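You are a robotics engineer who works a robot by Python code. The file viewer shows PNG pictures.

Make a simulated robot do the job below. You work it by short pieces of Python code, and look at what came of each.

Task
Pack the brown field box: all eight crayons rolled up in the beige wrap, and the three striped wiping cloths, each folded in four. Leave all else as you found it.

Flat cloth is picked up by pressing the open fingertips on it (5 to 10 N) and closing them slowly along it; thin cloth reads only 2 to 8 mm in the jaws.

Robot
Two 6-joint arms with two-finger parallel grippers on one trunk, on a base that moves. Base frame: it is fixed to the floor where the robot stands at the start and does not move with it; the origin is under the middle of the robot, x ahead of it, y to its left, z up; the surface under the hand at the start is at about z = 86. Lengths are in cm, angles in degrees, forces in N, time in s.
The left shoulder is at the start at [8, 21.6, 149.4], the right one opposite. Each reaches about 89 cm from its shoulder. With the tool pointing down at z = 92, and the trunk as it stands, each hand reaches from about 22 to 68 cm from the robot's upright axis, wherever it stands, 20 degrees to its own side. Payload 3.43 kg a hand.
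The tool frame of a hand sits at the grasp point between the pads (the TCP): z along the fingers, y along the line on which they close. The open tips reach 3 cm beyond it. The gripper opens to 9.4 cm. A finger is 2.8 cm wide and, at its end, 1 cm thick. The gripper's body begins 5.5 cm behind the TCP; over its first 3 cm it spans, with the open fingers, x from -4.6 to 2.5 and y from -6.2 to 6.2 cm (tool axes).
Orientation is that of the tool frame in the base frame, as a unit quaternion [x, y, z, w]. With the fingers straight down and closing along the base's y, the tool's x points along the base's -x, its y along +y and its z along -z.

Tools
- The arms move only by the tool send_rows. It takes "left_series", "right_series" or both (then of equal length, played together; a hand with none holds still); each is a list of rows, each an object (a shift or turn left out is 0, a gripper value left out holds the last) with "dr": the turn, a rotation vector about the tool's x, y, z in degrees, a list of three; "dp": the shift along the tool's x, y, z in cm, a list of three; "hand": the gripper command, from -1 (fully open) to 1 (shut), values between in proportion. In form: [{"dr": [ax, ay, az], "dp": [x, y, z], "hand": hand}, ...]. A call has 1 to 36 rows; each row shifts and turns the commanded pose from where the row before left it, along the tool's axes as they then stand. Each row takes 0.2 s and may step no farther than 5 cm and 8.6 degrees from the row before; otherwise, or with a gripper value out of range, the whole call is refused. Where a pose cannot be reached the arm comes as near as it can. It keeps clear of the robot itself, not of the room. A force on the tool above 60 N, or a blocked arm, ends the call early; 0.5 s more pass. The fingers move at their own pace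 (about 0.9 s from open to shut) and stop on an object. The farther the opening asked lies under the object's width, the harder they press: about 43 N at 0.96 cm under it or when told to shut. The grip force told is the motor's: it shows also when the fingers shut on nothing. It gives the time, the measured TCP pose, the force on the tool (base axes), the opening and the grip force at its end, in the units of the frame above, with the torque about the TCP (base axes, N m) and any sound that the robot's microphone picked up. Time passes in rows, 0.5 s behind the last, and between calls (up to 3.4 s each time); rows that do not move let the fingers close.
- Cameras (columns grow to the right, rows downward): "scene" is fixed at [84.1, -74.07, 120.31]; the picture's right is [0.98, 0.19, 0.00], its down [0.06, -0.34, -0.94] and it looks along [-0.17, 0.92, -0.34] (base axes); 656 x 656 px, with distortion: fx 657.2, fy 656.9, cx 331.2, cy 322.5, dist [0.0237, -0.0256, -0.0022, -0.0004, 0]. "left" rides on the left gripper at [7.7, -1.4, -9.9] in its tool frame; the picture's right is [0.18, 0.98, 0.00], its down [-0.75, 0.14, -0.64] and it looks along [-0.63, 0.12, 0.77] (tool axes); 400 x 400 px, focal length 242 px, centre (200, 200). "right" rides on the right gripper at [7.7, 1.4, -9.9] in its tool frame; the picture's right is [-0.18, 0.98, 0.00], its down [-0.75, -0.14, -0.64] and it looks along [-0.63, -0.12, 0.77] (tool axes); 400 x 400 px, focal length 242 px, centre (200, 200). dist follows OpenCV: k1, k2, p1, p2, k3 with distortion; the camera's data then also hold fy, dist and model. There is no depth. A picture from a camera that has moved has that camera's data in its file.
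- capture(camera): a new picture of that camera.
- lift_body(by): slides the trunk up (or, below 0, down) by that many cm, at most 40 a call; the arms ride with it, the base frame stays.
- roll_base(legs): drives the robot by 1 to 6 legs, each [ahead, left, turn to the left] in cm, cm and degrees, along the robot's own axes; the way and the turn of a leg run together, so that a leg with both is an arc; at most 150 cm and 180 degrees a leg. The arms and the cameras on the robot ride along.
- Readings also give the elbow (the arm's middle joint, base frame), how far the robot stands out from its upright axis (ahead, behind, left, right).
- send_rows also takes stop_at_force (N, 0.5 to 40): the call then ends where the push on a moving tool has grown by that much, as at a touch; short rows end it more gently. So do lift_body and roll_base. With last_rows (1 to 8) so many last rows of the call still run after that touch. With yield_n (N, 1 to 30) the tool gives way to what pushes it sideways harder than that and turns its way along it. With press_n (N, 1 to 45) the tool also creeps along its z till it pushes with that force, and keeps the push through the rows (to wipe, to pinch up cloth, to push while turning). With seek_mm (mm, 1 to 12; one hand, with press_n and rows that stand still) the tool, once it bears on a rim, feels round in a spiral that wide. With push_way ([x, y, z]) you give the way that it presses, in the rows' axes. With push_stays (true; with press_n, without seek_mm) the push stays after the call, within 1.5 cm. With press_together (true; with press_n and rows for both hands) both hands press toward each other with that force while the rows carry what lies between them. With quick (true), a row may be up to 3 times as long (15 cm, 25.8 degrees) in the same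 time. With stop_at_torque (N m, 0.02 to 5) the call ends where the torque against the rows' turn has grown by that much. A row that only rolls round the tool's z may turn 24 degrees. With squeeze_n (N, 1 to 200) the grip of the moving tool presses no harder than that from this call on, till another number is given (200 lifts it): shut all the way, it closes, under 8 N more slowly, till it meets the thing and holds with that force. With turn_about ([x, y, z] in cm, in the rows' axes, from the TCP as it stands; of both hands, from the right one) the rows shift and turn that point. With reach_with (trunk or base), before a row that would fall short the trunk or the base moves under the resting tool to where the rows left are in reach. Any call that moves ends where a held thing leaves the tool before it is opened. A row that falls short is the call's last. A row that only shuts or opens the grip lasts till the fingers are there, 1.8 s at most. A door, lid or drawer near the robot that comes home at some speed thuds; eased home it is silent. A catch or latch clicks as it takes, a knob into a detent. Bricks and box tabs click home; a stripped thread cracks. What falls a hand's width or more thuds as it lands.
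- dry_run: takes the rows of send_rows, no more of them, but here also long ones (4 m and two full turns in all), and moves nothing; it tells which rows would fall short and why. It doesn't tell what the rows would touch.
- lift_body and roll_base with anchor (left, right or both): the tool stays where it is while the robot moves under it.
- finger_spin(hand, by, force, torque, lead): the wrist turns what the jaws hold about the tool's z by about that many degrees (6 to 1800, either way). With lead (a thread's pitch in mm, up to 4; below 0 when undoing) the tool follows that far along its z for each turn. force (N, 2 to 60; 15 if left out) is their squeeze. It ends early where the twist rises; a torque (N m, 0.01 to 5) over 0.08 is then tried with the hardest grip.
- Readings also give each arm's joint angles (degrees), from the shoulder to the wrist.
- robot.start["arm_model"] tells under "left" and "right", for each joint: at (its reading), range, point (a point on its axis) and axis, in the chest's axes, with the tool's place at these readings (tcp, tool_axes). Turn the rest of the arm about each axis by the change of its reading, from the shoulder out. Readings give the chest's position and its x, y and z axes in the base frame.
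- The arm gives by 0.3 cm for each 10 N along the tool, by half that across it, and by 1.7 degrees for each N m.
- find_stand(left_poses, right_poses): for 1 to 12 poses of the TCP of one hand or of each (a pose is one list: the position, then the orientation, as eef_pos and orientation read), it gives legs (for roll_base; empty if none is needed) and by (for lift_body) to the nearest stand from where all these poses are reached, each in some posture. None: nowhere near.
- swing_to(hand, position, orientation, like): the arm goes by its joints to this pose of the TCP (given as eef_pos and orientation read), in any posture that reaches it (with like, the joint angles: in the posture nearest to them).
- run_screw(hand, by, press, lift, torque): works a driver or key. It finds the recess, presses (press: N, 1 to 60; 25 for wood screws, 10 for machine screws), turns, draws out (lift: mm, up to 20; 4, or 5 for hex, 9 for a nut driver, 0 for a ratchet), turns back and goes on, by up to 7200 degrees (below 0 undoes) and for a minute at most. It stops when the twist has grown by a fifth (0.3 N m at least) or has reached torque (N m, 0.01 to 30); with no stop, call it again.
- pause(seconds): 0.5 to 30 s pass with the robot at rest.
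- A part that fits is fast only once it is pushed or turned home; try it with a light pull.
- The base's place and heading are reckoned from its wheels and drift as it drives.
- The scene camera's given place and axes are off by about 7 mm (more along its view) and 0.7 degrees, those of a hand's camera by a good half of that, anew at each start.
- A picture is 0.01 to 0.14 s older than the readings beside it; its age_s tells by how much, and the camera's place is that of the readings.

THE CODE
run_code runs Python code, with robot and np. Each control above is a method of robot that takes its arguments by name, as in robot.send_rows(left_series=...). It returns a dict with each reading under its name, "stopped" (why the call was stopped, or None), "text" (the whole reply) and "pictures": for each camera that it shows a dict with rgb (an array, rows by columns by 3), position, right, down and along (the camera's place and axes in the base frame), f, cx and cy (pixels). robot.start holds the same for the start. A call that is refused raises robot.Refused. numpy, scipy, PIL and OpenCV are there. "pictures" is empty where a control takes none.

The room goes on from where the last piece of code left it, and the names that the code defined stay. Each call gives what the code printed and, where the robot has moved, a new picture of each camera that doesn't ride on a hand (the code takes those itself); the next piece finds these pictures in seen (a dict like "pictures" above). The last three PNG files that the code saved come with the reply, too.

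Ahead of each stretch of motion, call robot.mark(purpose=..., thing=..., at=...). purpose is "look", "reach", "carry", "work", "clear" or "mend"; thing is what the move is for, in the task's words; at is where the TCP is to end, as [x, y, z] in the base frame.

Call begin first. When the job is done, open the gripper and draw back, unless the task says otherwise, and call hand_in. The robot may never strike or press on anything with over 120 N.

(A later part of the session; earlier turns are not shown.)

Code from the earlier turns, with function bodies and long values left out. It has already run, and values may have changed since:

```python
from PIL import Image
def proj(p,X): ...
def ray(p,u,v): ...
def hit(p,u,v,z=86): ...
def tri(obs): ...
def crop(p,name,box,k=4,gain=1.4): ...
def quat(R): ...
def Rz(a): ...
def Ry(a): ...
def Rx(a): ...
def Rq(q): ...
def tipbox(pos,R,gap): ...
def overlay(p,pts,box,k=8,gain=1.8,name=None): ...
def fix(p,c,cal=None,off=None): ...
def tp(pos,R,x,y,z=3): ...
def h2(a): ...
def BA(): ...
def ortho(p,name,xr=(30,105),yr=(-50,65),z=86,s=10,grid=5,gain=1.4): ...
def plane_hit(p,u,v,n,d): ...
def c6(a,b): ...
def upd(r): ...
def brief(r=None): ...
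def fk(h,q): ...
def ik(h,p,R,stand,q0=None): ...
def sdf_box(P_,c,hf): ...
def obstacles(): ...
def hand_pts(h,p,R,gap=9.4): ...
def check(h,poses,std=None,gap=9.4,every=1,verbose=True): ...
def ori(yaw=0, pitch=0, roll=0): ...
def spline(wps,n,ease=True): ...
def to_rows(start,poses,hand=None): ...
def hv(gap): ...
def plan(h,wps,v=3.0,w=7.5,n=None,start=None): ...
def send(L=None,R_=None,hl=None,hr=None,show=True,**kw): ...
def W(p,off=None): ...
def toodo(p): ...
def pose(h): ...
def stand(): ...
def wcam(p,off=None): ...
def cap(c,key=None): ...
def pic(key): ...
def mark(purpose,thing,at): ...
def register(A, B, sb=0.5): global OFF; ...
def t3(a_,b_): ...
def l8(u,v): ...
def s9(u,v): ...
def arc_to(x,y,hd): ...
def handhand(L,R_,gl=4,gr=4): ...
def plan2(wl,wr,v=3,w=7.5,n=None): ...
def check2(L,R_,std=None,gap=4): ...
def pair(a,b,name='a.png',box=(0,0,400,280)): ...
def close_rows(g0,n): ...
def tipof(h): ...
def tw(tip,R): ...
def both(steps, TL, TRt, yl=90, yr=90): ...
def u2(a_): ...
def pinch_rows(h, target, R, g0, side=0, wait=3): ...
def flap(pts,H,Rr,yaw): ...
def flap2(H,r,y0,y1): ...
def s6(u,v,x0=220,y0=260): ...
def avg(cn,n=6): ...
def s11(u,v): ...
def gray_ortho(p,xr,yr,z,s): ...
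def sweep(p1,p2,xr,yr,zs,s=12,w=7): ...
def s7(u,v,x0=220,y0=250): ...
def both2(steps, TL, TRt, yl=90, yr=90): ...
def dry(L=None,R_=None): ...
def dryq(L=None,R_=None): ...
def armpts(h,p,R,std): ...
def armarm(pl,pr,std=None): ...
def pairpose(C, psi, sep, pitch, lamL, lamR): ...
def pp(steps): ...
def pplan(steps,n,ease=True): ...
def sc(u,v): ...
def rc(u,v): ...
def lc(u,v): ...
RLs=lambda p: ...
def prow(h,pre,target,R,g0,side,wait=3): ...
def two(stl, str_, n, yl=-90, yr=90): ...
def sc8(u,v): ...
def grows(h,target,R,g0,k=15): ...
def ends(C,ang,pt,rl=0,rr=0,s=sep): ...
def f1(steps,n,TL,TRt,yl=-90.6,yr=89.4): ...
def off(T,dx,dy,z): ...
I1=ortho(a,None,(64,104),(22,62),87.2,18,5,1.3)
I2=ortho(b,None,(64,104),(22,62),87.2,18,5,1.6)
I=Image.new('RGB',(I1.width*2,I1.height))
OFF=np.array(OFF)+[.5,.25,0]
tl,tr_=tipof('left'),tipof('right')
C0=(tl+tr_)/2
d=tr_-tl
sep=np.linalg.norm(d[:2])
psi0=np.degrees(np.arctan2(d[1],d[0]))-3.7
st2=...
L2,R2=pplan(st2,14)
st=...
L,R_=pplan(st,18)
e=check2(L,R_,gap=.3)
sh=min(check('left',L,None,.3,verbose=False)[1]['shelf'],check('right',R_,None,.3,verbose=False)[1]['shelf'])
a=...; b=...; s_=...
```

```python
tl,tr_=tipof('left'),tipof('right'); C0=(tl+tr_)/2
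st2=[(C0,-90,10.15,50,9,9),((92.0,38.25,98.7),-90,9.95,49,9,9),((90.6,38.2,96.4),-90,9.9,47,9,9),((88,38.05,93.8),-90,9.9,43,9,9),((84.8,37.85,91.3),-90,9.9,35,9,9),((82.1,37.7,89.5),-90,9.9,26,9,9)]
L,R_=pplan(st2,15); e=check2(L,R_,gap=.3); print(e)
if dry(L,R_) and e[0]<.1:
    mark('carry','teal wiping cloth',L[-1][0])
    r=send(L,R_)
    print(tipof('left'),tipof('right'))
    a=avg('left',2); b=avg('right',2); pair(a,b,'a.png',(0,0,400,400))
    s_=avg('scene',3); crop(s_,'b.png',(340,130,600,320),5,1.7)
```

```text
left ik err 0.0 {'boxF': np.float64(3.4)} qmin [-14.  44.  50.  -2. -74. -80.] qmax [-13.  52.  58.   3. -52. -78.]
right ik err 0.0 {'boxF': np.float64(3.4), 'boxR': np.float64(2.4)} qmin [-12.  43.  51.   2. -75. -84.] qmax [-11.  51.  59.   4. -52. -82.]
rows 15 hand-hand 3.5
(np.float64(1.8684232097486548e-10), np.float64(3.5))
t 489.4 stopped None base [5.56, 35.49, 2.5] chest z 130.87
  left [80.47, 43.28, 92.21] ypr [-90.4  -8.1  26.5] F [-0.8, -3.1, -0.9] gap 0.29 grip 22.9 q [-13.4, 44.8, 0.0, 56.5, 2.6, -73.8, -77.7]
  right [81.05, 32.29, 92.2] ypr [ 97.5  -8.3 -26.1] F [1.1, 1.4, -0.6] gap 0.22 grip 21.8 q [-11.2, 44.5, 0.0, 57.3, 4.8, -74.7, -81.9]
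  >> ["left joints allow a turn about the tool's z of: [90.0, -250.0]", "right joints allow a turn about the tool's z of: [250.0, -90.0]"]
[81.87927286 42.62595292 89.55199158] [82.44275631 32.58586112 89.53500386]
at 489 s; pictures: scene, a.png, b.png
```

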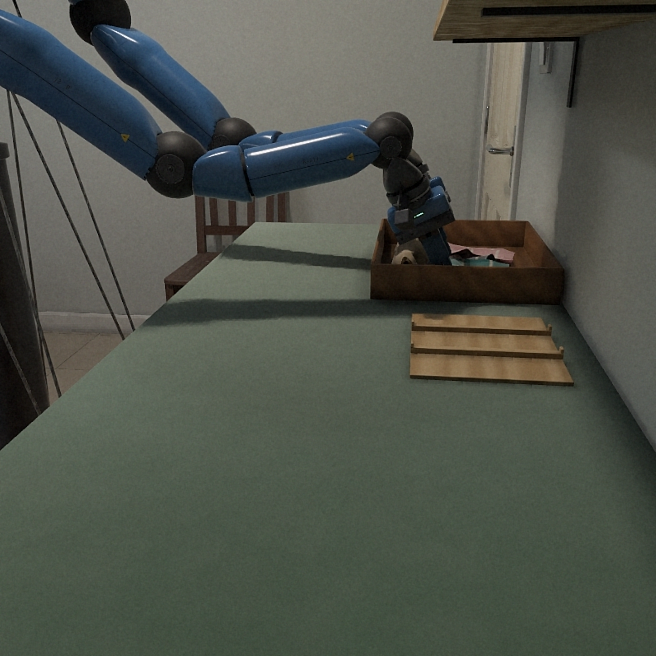

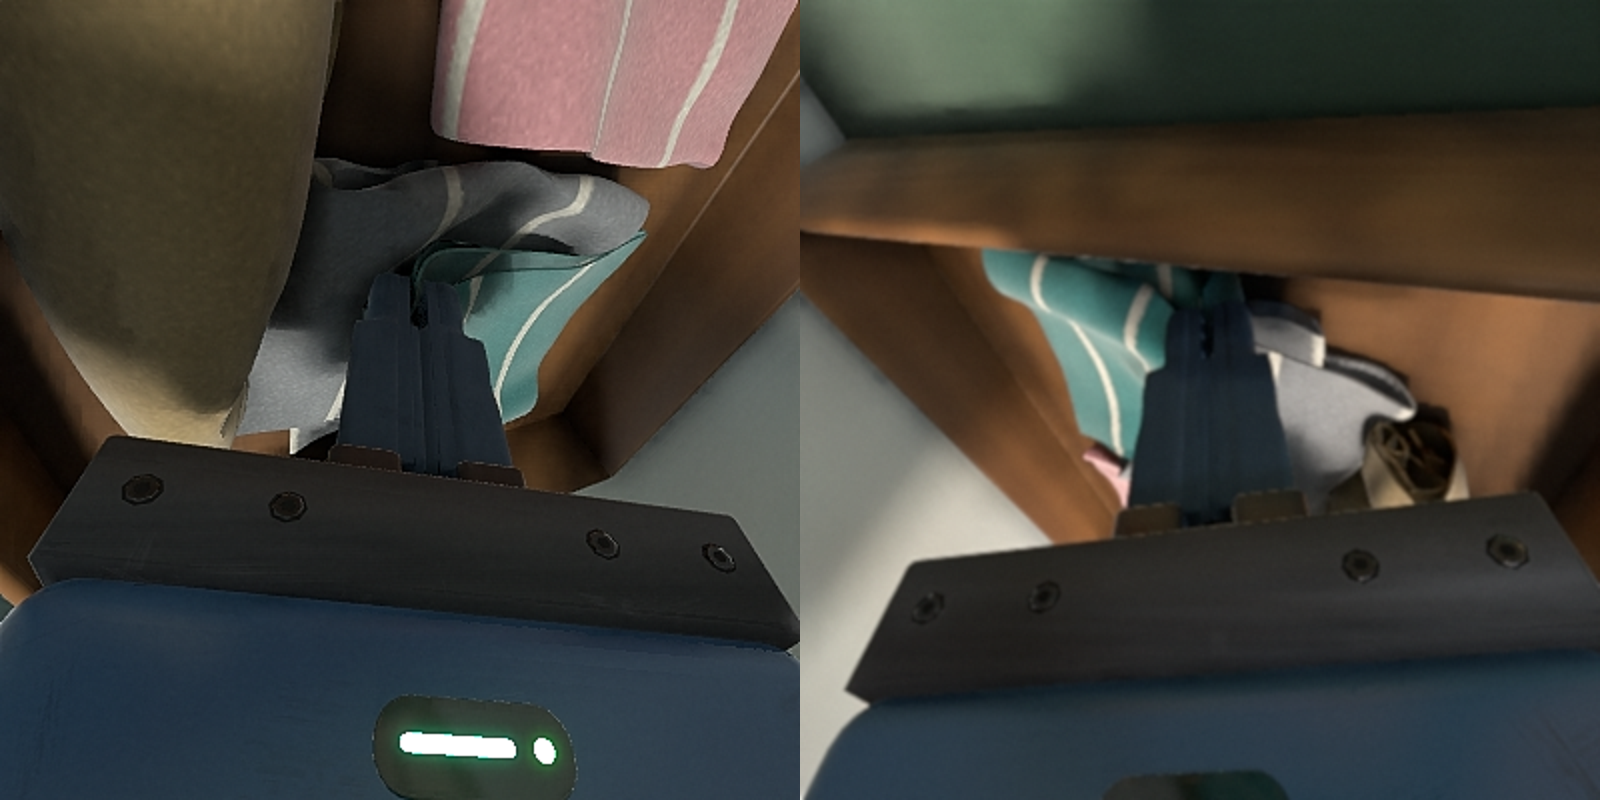

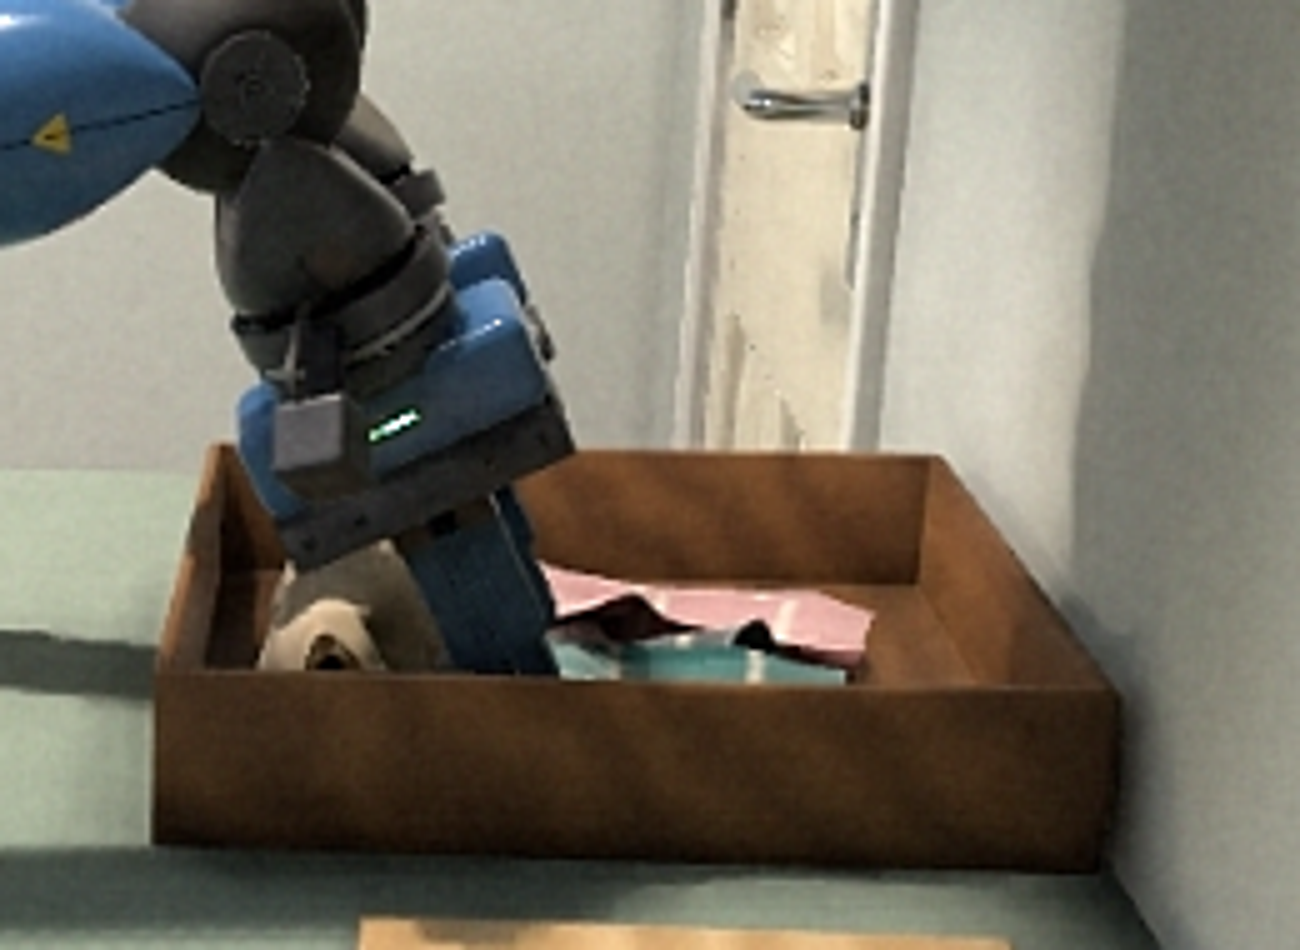

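```python
for uv in [(290,270),(270,320),(250,380),(310,180)]:
    print(uv,[hit(a,uv[0]/2,uv[1]/2,z).round(1) for z in (87.5,88.5,89.5,90.5)])
print(a['position'])
crop(a,'a.png',(110,60,360,240),5,1.8); crop(b,'b.png',(70,100,350,280),5,1.8)
```

```text
(290, 270) [array([78.7, 43. , 87.5]), array([78.4, 43.7, 88.5]), array([78. , 44.5, 89.5]), array([77.7, 45.2, 90.5])]
(270, 320) [array([78.2, 41.2, 87.5]), array([77.9, 42. , 88.5]), array([77.6, 42.9, 89.5]), array([77.3, 43.8, 90.5])]
(250, 380) [array([77.7, 38.5, 87.5]), array([77.4, 39.6, 88.5]), array([77.1, 40.7, 89.5]), array([76.9, 41.8, 90.5])]
(310, 180) [array([79. , 45.8, 87.5]), array([78.6, 46.2, 88.5]), array([78.3, 46.7, 89.5]), array([77.9, 47.2, 90.5])]
[74.59679706 51.55428254 99.32693512]
at 489 s; pictures: a.png, b.png
```

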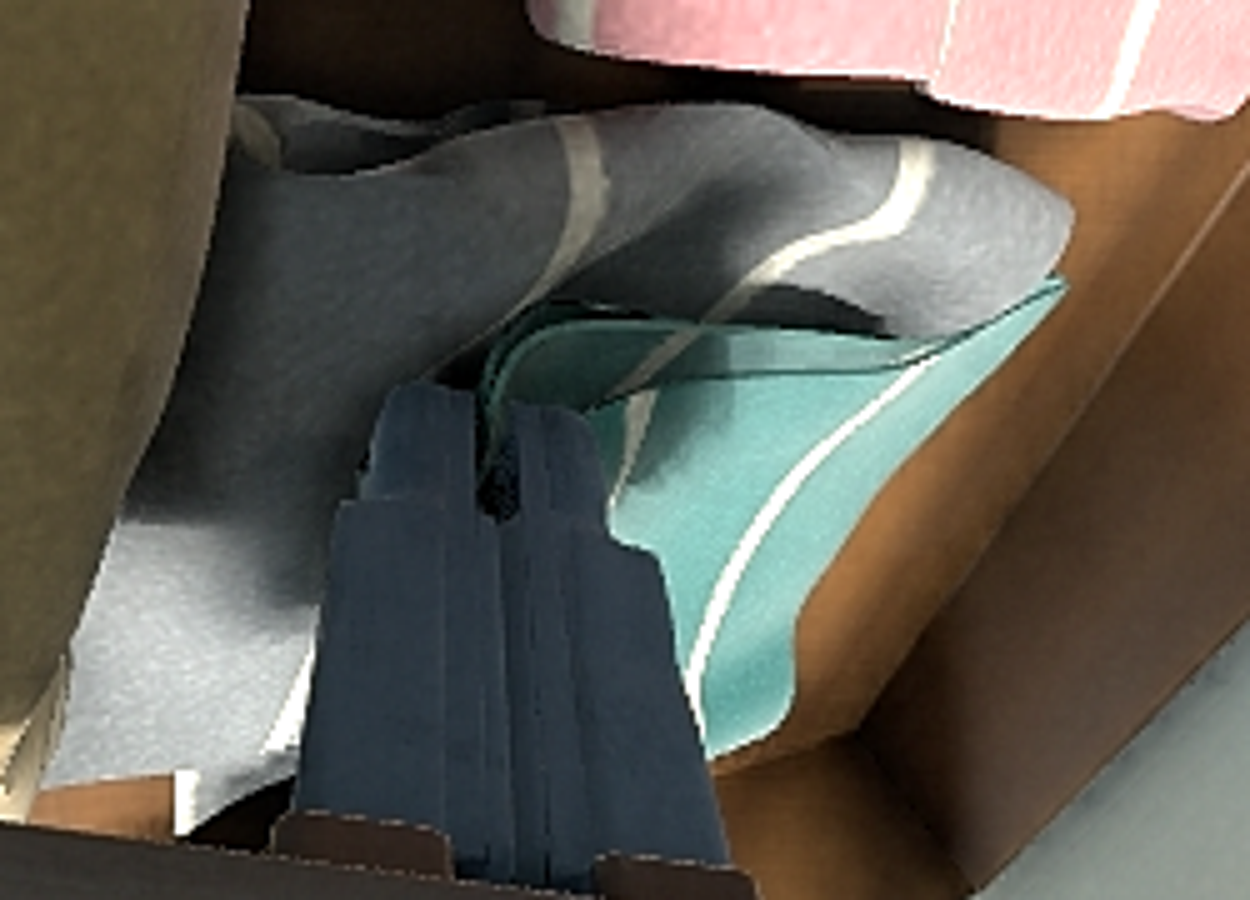

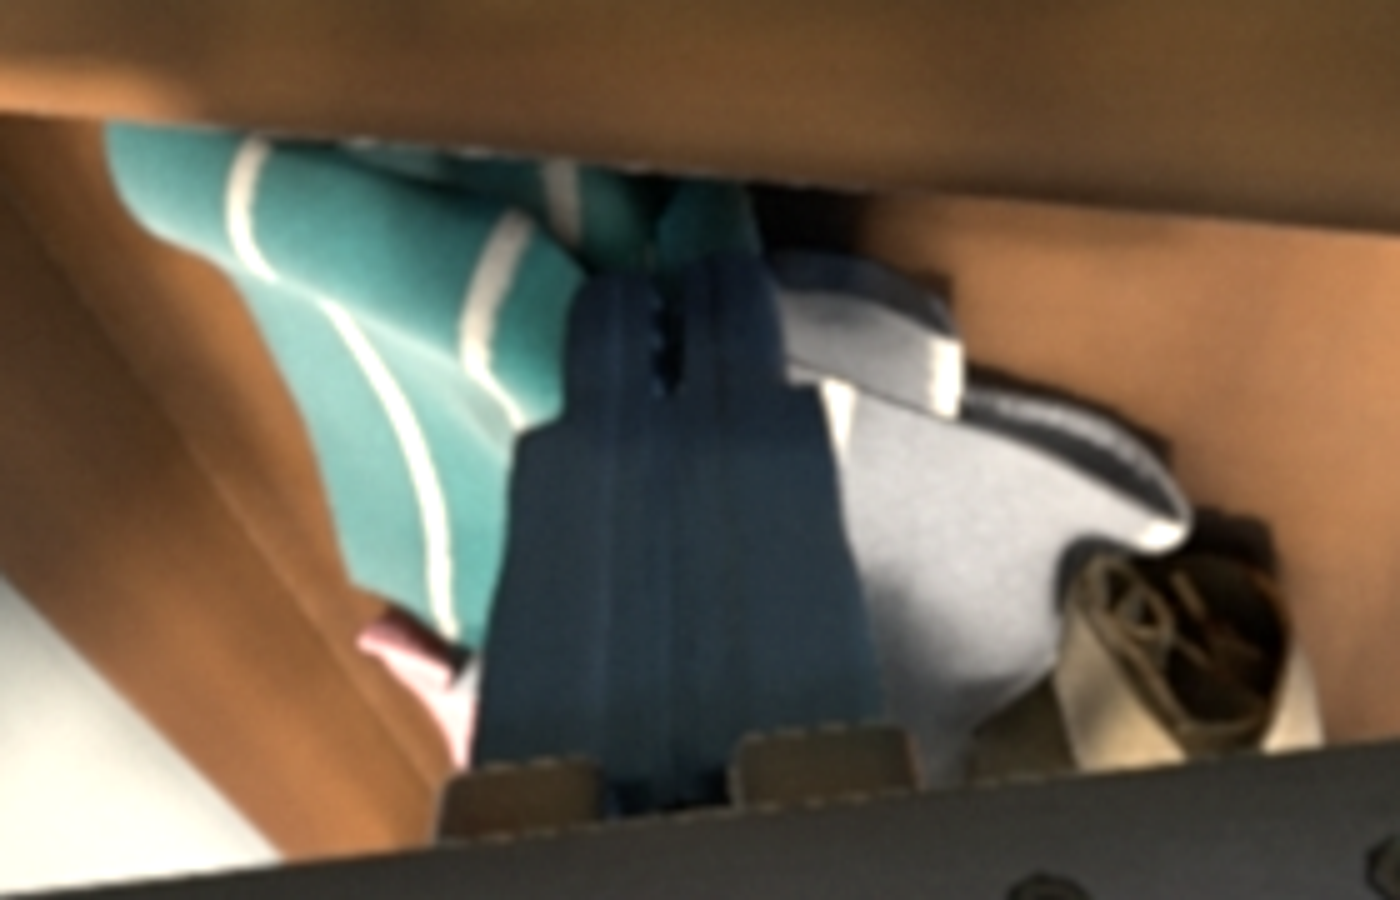

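```python
tl,tr_=tipof('left'),tipof('right'); C0=(tl+tr_)/2; print(C0)
P1=pairpose((81.7,37.6,89.1),-90,9.9,24,9,9)
La=spline([pose('left'),P1[0]],2); Ra=spline([pose('right'),P1[1]],2)
st3=[((81.7,37.6,89.1),-90,9.9,24,9,9),((80.9,37.6,89.6),-90,9.9,24,9,9),((79.9,37.6,92.3),-90,10.2,24,9,9),((78.5,38.5,97),-90,11.5,26,8,8),((77,40,101.5),-90,13,30,6,6)]
Lb,Rb=pplan(st3,11)
L=La+[P1[0]]*3+Lb; R_=Ra+[P1[1]]*3+Rb
hh=[None,hv(2.4)]+[hv(2.4)]*3+[hv(2.4)]*6+[hv(3.2),hv(4.2),hv(5.2),hv(6),hv(6)]
print(len(L),len(hh)); e=check2(L,R_,gap=2.4); print(e,[np.round(p+3*R[:,2],1) for p,R in Lb])
if dry(L,R_) and e[0]<.1:
    mark('clear','teal wiping cloth',L[-1][0])
    r=send(L,R_,hh,hh)
    print(tipof('left'),tipof('right'))
    a=avg('left',3); b=avg('right',3); pair(a,b,'a.png',(0,0,400,400))
    s_=avg('scene',3); crop(s_,'b.png',(340,130,600,320),5,1.7)
```

```text
[82.16101458 37.60590702 89.54349772]
16 16
left ik err 0.0 {'boxF': np.float64(3.0), 'table': np.float64(3.4)} qmin [-14.  39.  55.  -1. -97. -79.] qmax [-12.  46.  89.   3. -74. -77.]
right ik err 0.0 {'boxF': np.float64(3.0), 'boxR': np.float64(2.3), 'table': np.float64(3.4)} qmin [-15.  41.  56.  -1. -96. -82.] qmax [-11.  45.  86.   5. -75. -78.]
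rows 16 hand-hand 3.5
(np.float64(6.281490116106705e-11), np.float64(3.5)) [array([80.7, 42.5, 89.5]), array([80.1, 42.6, 90.4]), array([79.7, 42.7, 91.8]), array([79.2, 42.8, 93.3]), array([78.8, 43.3, 94.8]), array([78.4, 43.9, 96.3]), array([77.9, 44.5, 97.7]), array([77.5, 45.1, 99. ]), array([ 77.1,  45.7, 100. ]), array([ 76.8,  46.1, 100.9]), array([ 76.6,  46.5, 101.5])]
t 493.0 stopped None base [5.56, 35.49, 2.5] chest z 130.87
  left [74.93, 46.97, 104.1] ypr [-89.7  -4.9  30. ] F [-0.6, -2.9, 0.5] gap 6.0 grip 0.2 q [-12.1, 39.2, 0.0, 88.9, -0.7, -97.7, -79.0]
  right [75.76, 33.49, 104.09] ypr [ 96.4  -4.9 -30.3] F [2.5, -1.8, -0.3] gap 6.0 grip 0.0 q [-15.4, 40.5, 0.0, 86.2, -1.7, -96.1, -77.8]
  >> ["left joints allow a turn about the tool's z of: [90.0, -250.0]", "right joints allow a turn about the tool's z of: [250.0, -90.0]"]
[ 76.48304362  46.45819663 101.51177347] [ 77.36524322  33.58853145 101.50879376]
at 493 s; pictures: scene, a.png, b.png
```

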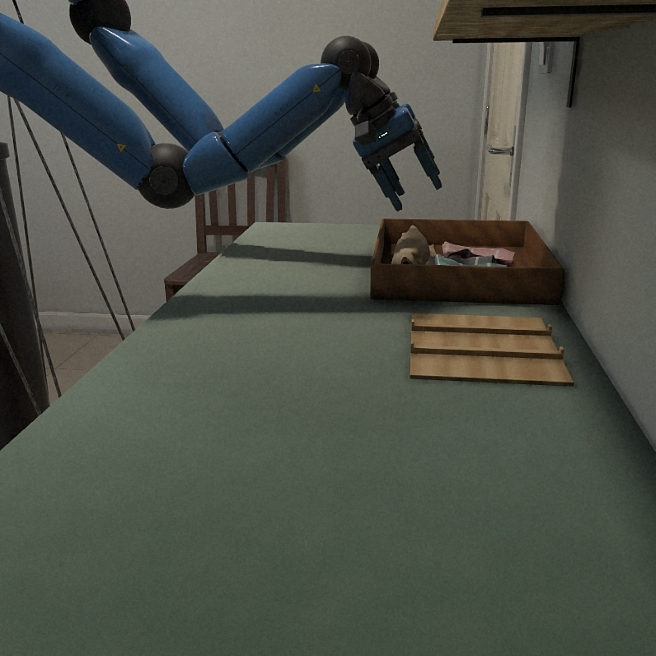

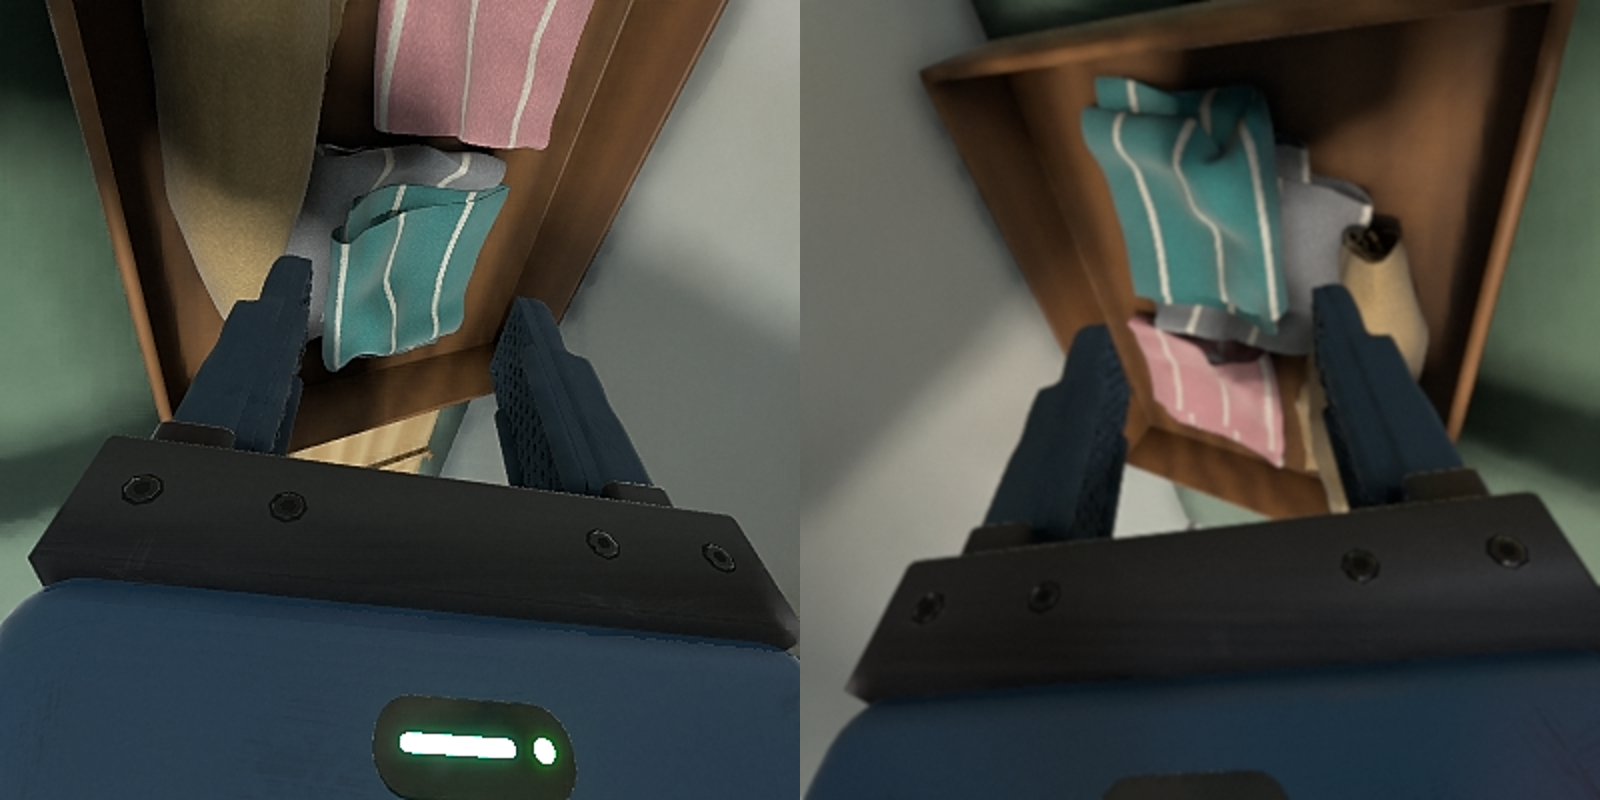

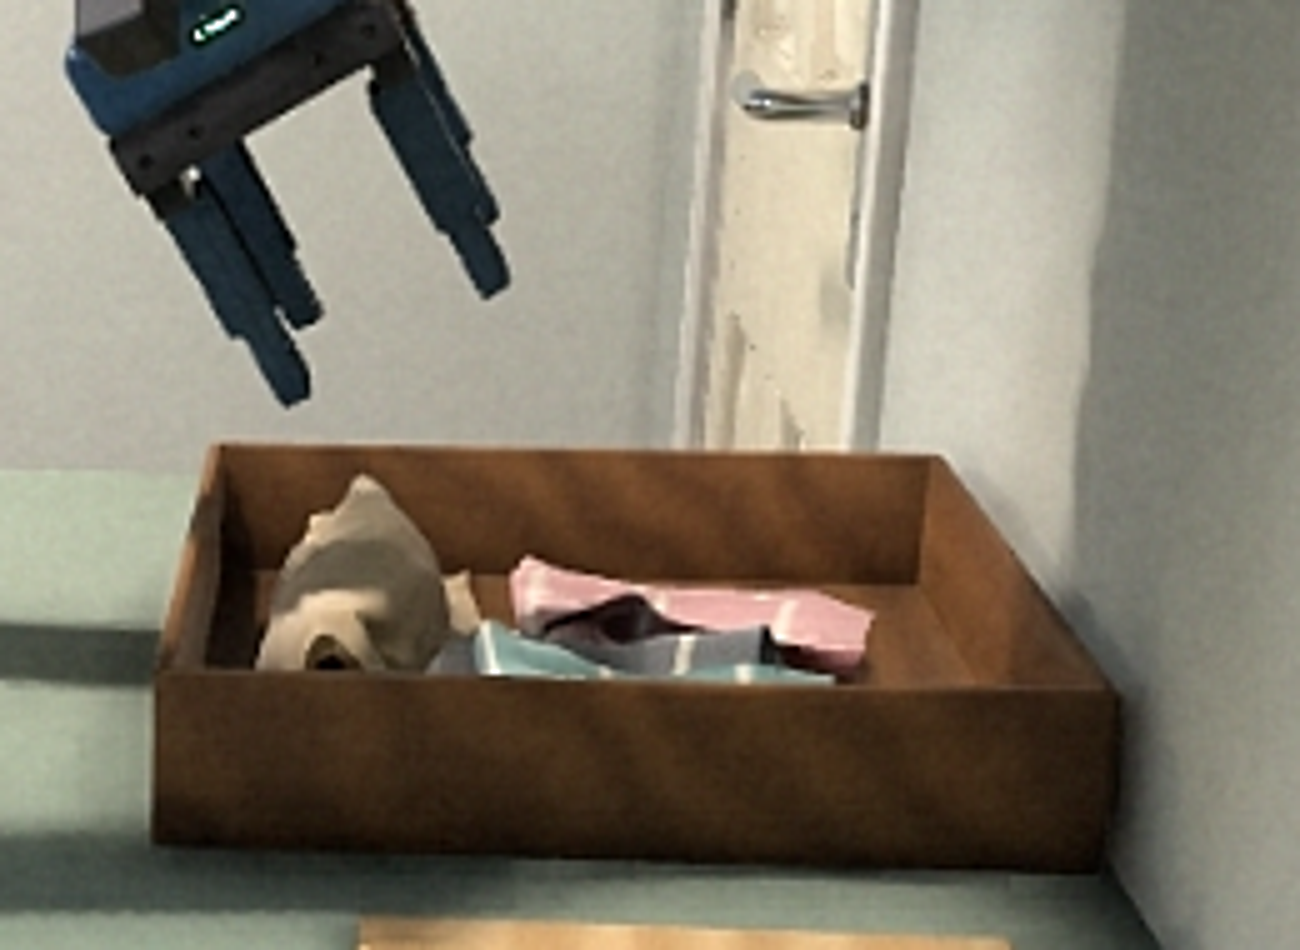

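```python
I1=ortho(a,None,(68,101),(26,64),87.8,20,5,1.4); I2=ortho(b,None,(68,101),(26,64),87.8,20,5,1.7)
I=Image.new('RGB',(I1.width*2,I1.height)); I.paste(I1,(0,0)); I.paste(I2,(I1.width,0)); I.save('a.png')
crop(a,'b.png',(60,0,310,220),5,1.6); crop(b,'c.png',(110,20,340,260),5,1.7)
print('teal corners', tri([(a,508/2,187/2),(b,1138/2-400,300/2)]), tri([(a,333/2,368/2),(b,1262/2-400,90/2)]))
```

```text
teal corners (array([92.26689126, 44.79911297, 88.16817712]), [array([0.5, 0.1]), array([ 0.4, -0.1])]) (array([82.12939054, 30.87140223, 87.69085356]), [array([-1.3, -0.1]), array([-2.1,  0.5])])
at 493 s; pictures: a.png, b.png, c.png
```

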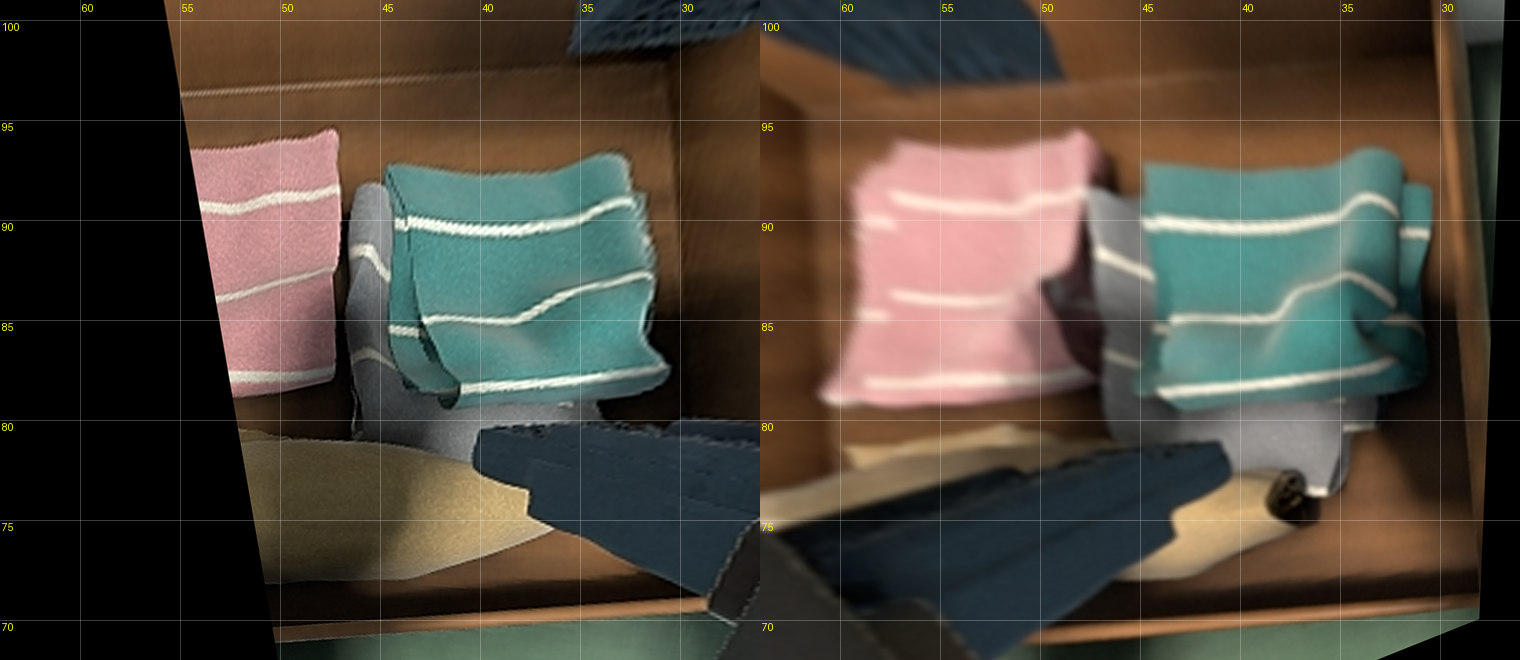

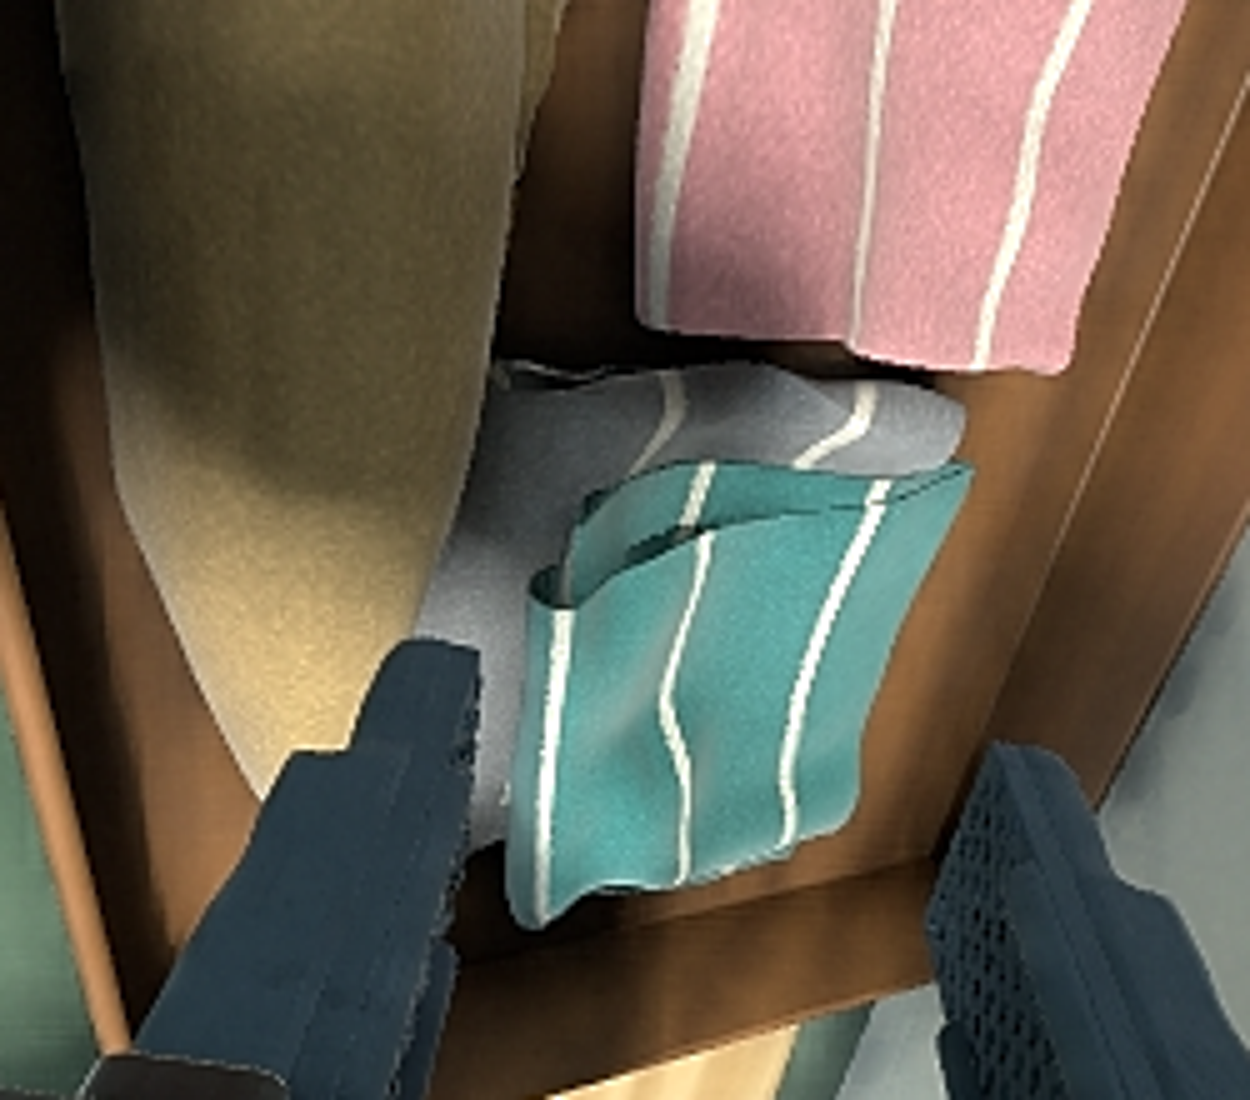

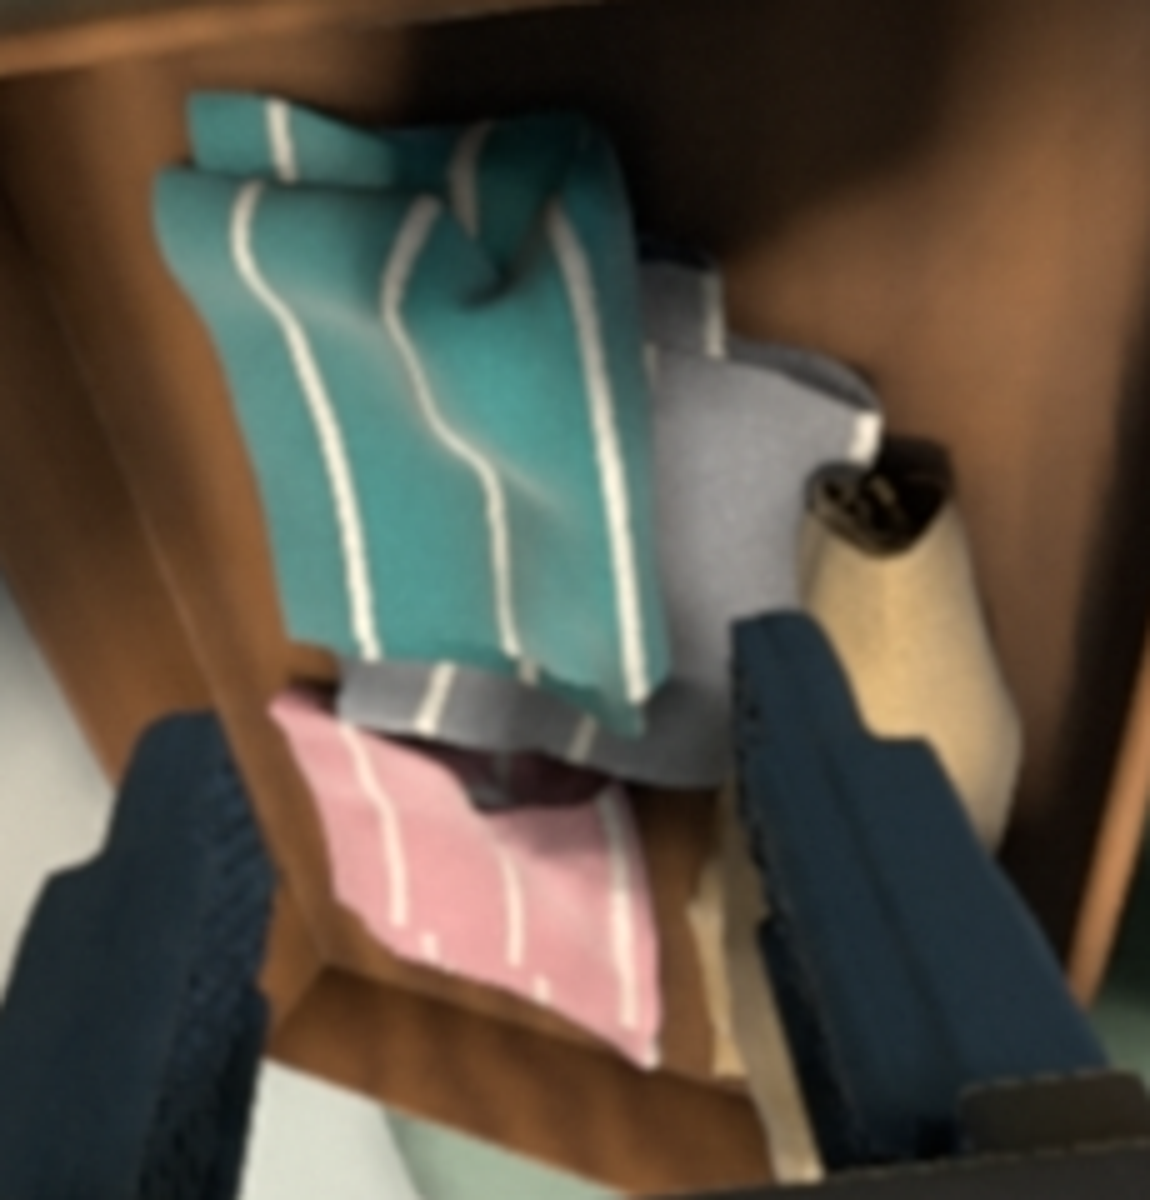

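```python
tl,tr_=tipof('left'),tipof('right'); C0=(tl+tr_)/2
st4=[(C0,-90,13,30,6,6),((69,39,103),-90,19,36,4,4),((60,38,103.5),-90,26,42,0,0)]
L,R_=pplan(st4,10); e=check2(L,R_,gap=9.4); print(e)
if dry(L,R_) and e[0]<.1:
    mark('clear','brown field box',L[-1][0])
    r=send(L,R_,-1,-1)
    print(tipof('left'),tipof('right'))
    a=avg('left',3); b=avg('right',3); pair(a,b,'a.png',(0,0,400,400))
    s_=avg('scene',3); crop(s_,'b.png',(340,190,600,400),5,1.6)
    p0=robot.start['pictures']['scene']['rgb']; I=Image.new('RGB',(1312,656)); I.paste(Image.fromarray(p0),(0,0)); I.paste(Image.fromarray(np.uint8(s_['rgb'])),(656,0)); I.save('c.png')
```

```text
left ik err 0.0 {} qmin [ -15.   13.   92.  -11. -106.  -81.] qmax [-12.  37. 135.  -1. -99. -79.]
right ik err 0.0 {} qmin [ -16.   13.   90.  -10. -105.  -81.] qmax [-15.  39. 134.  -2. -97. -78.]
rows 10 hand-hand 6.2
(np.float64(6.341457643703028e-10), np.float64(6.2))
t 495.6 stopped None base [5.56, 35.49, 2.5] chest z 130.87
  left [57.16, 51.18, 105.69] ypr [-86.5  -0.   42.4] F [0.4, -2.0, -0.6] gap 9.41 grip 0.1 q [-15.2, 12.3, 0.0, 134.6, -11.2, -105.4, -80.9]
  right [58.64, 25.35, 105.68] ypr [ 93.3   0.1 -42. ] F [-0.3, -1.4, 1.6] gap 9.41 grip 0.0 q [-16.2, 13.2, 0.0, 133.6, -10.8, -105.5, -81.3]
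  >> ["left joints allow a turn about the tool's z of: [90.0, -250.0]", "right joints allow a turn about the tool's z of: [250.0, -90.0]"]
[ 59.20406012  50.90473408 103.47401056] [ 60.82120654  25.07231533 103.45124447]
at 496 s; pictures: scene, a.png, b.png, c.png
```

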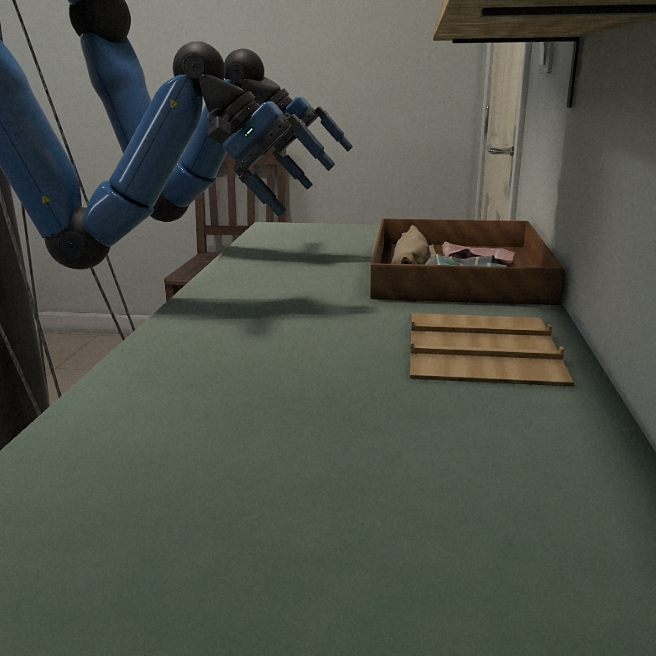

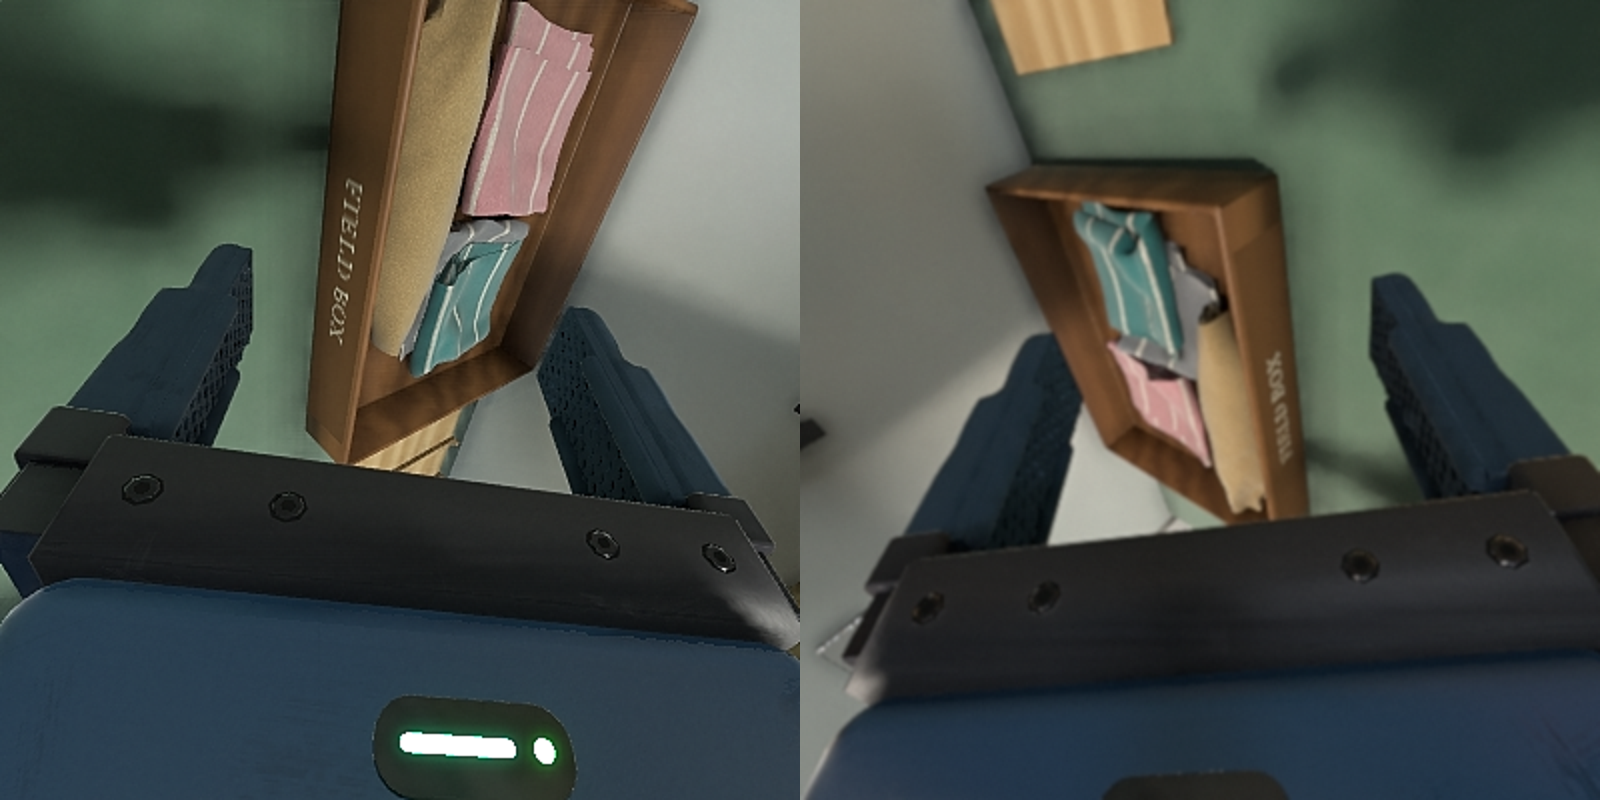

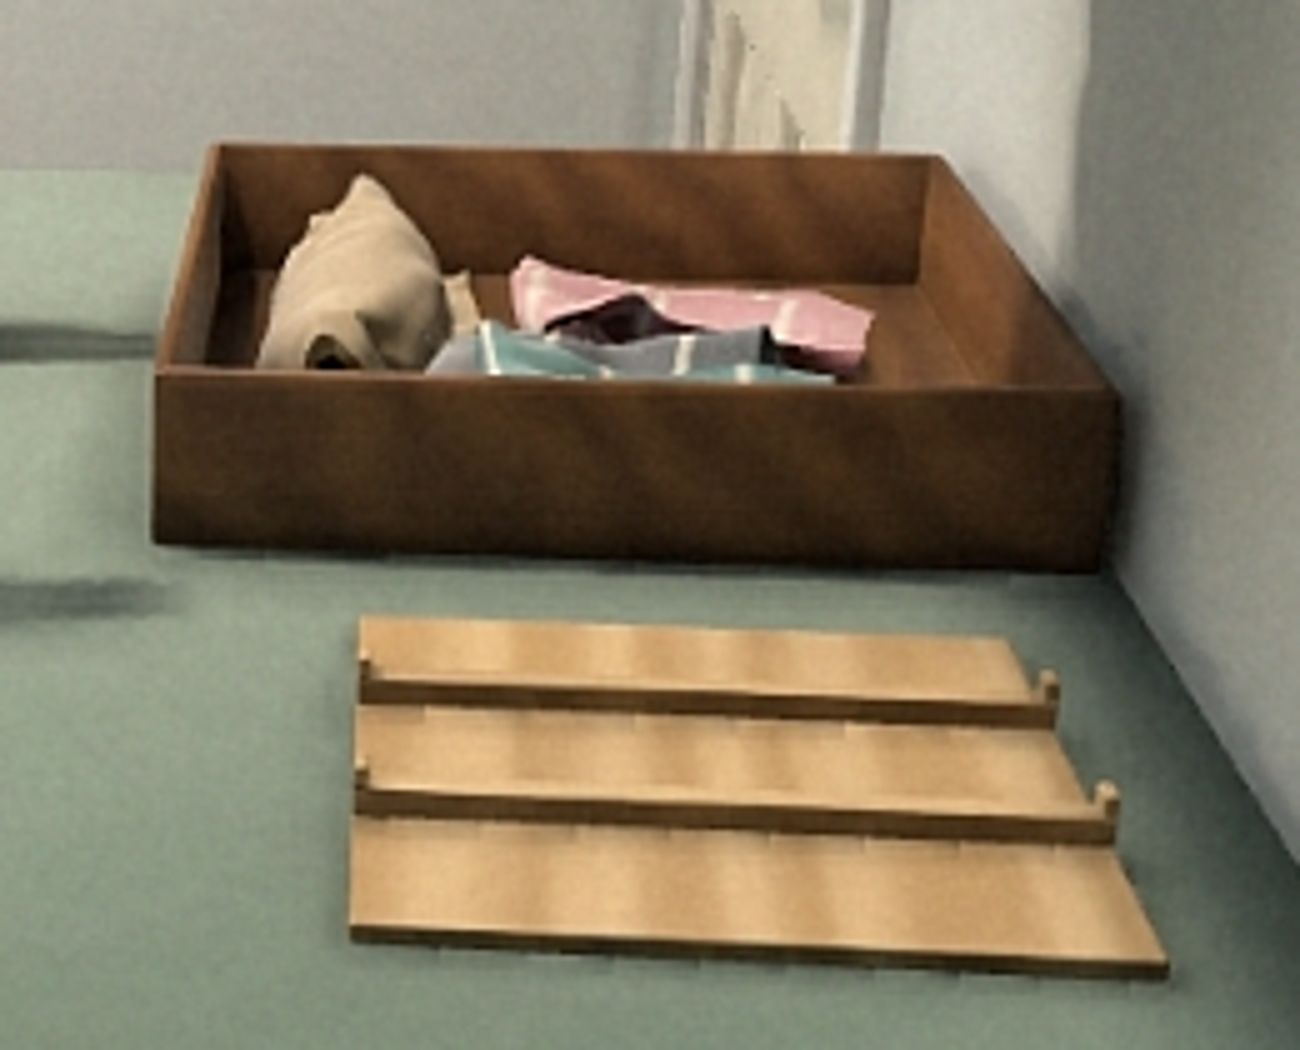

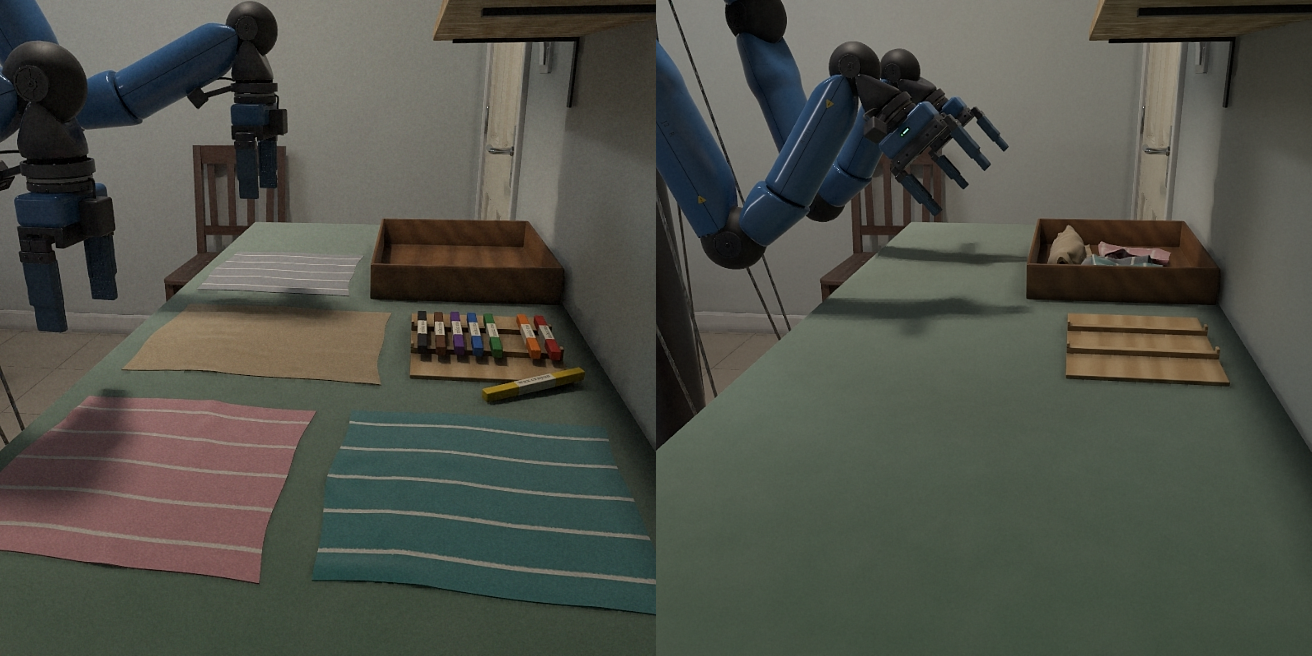

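Request:
hand_in()

```text
Handed in.
```

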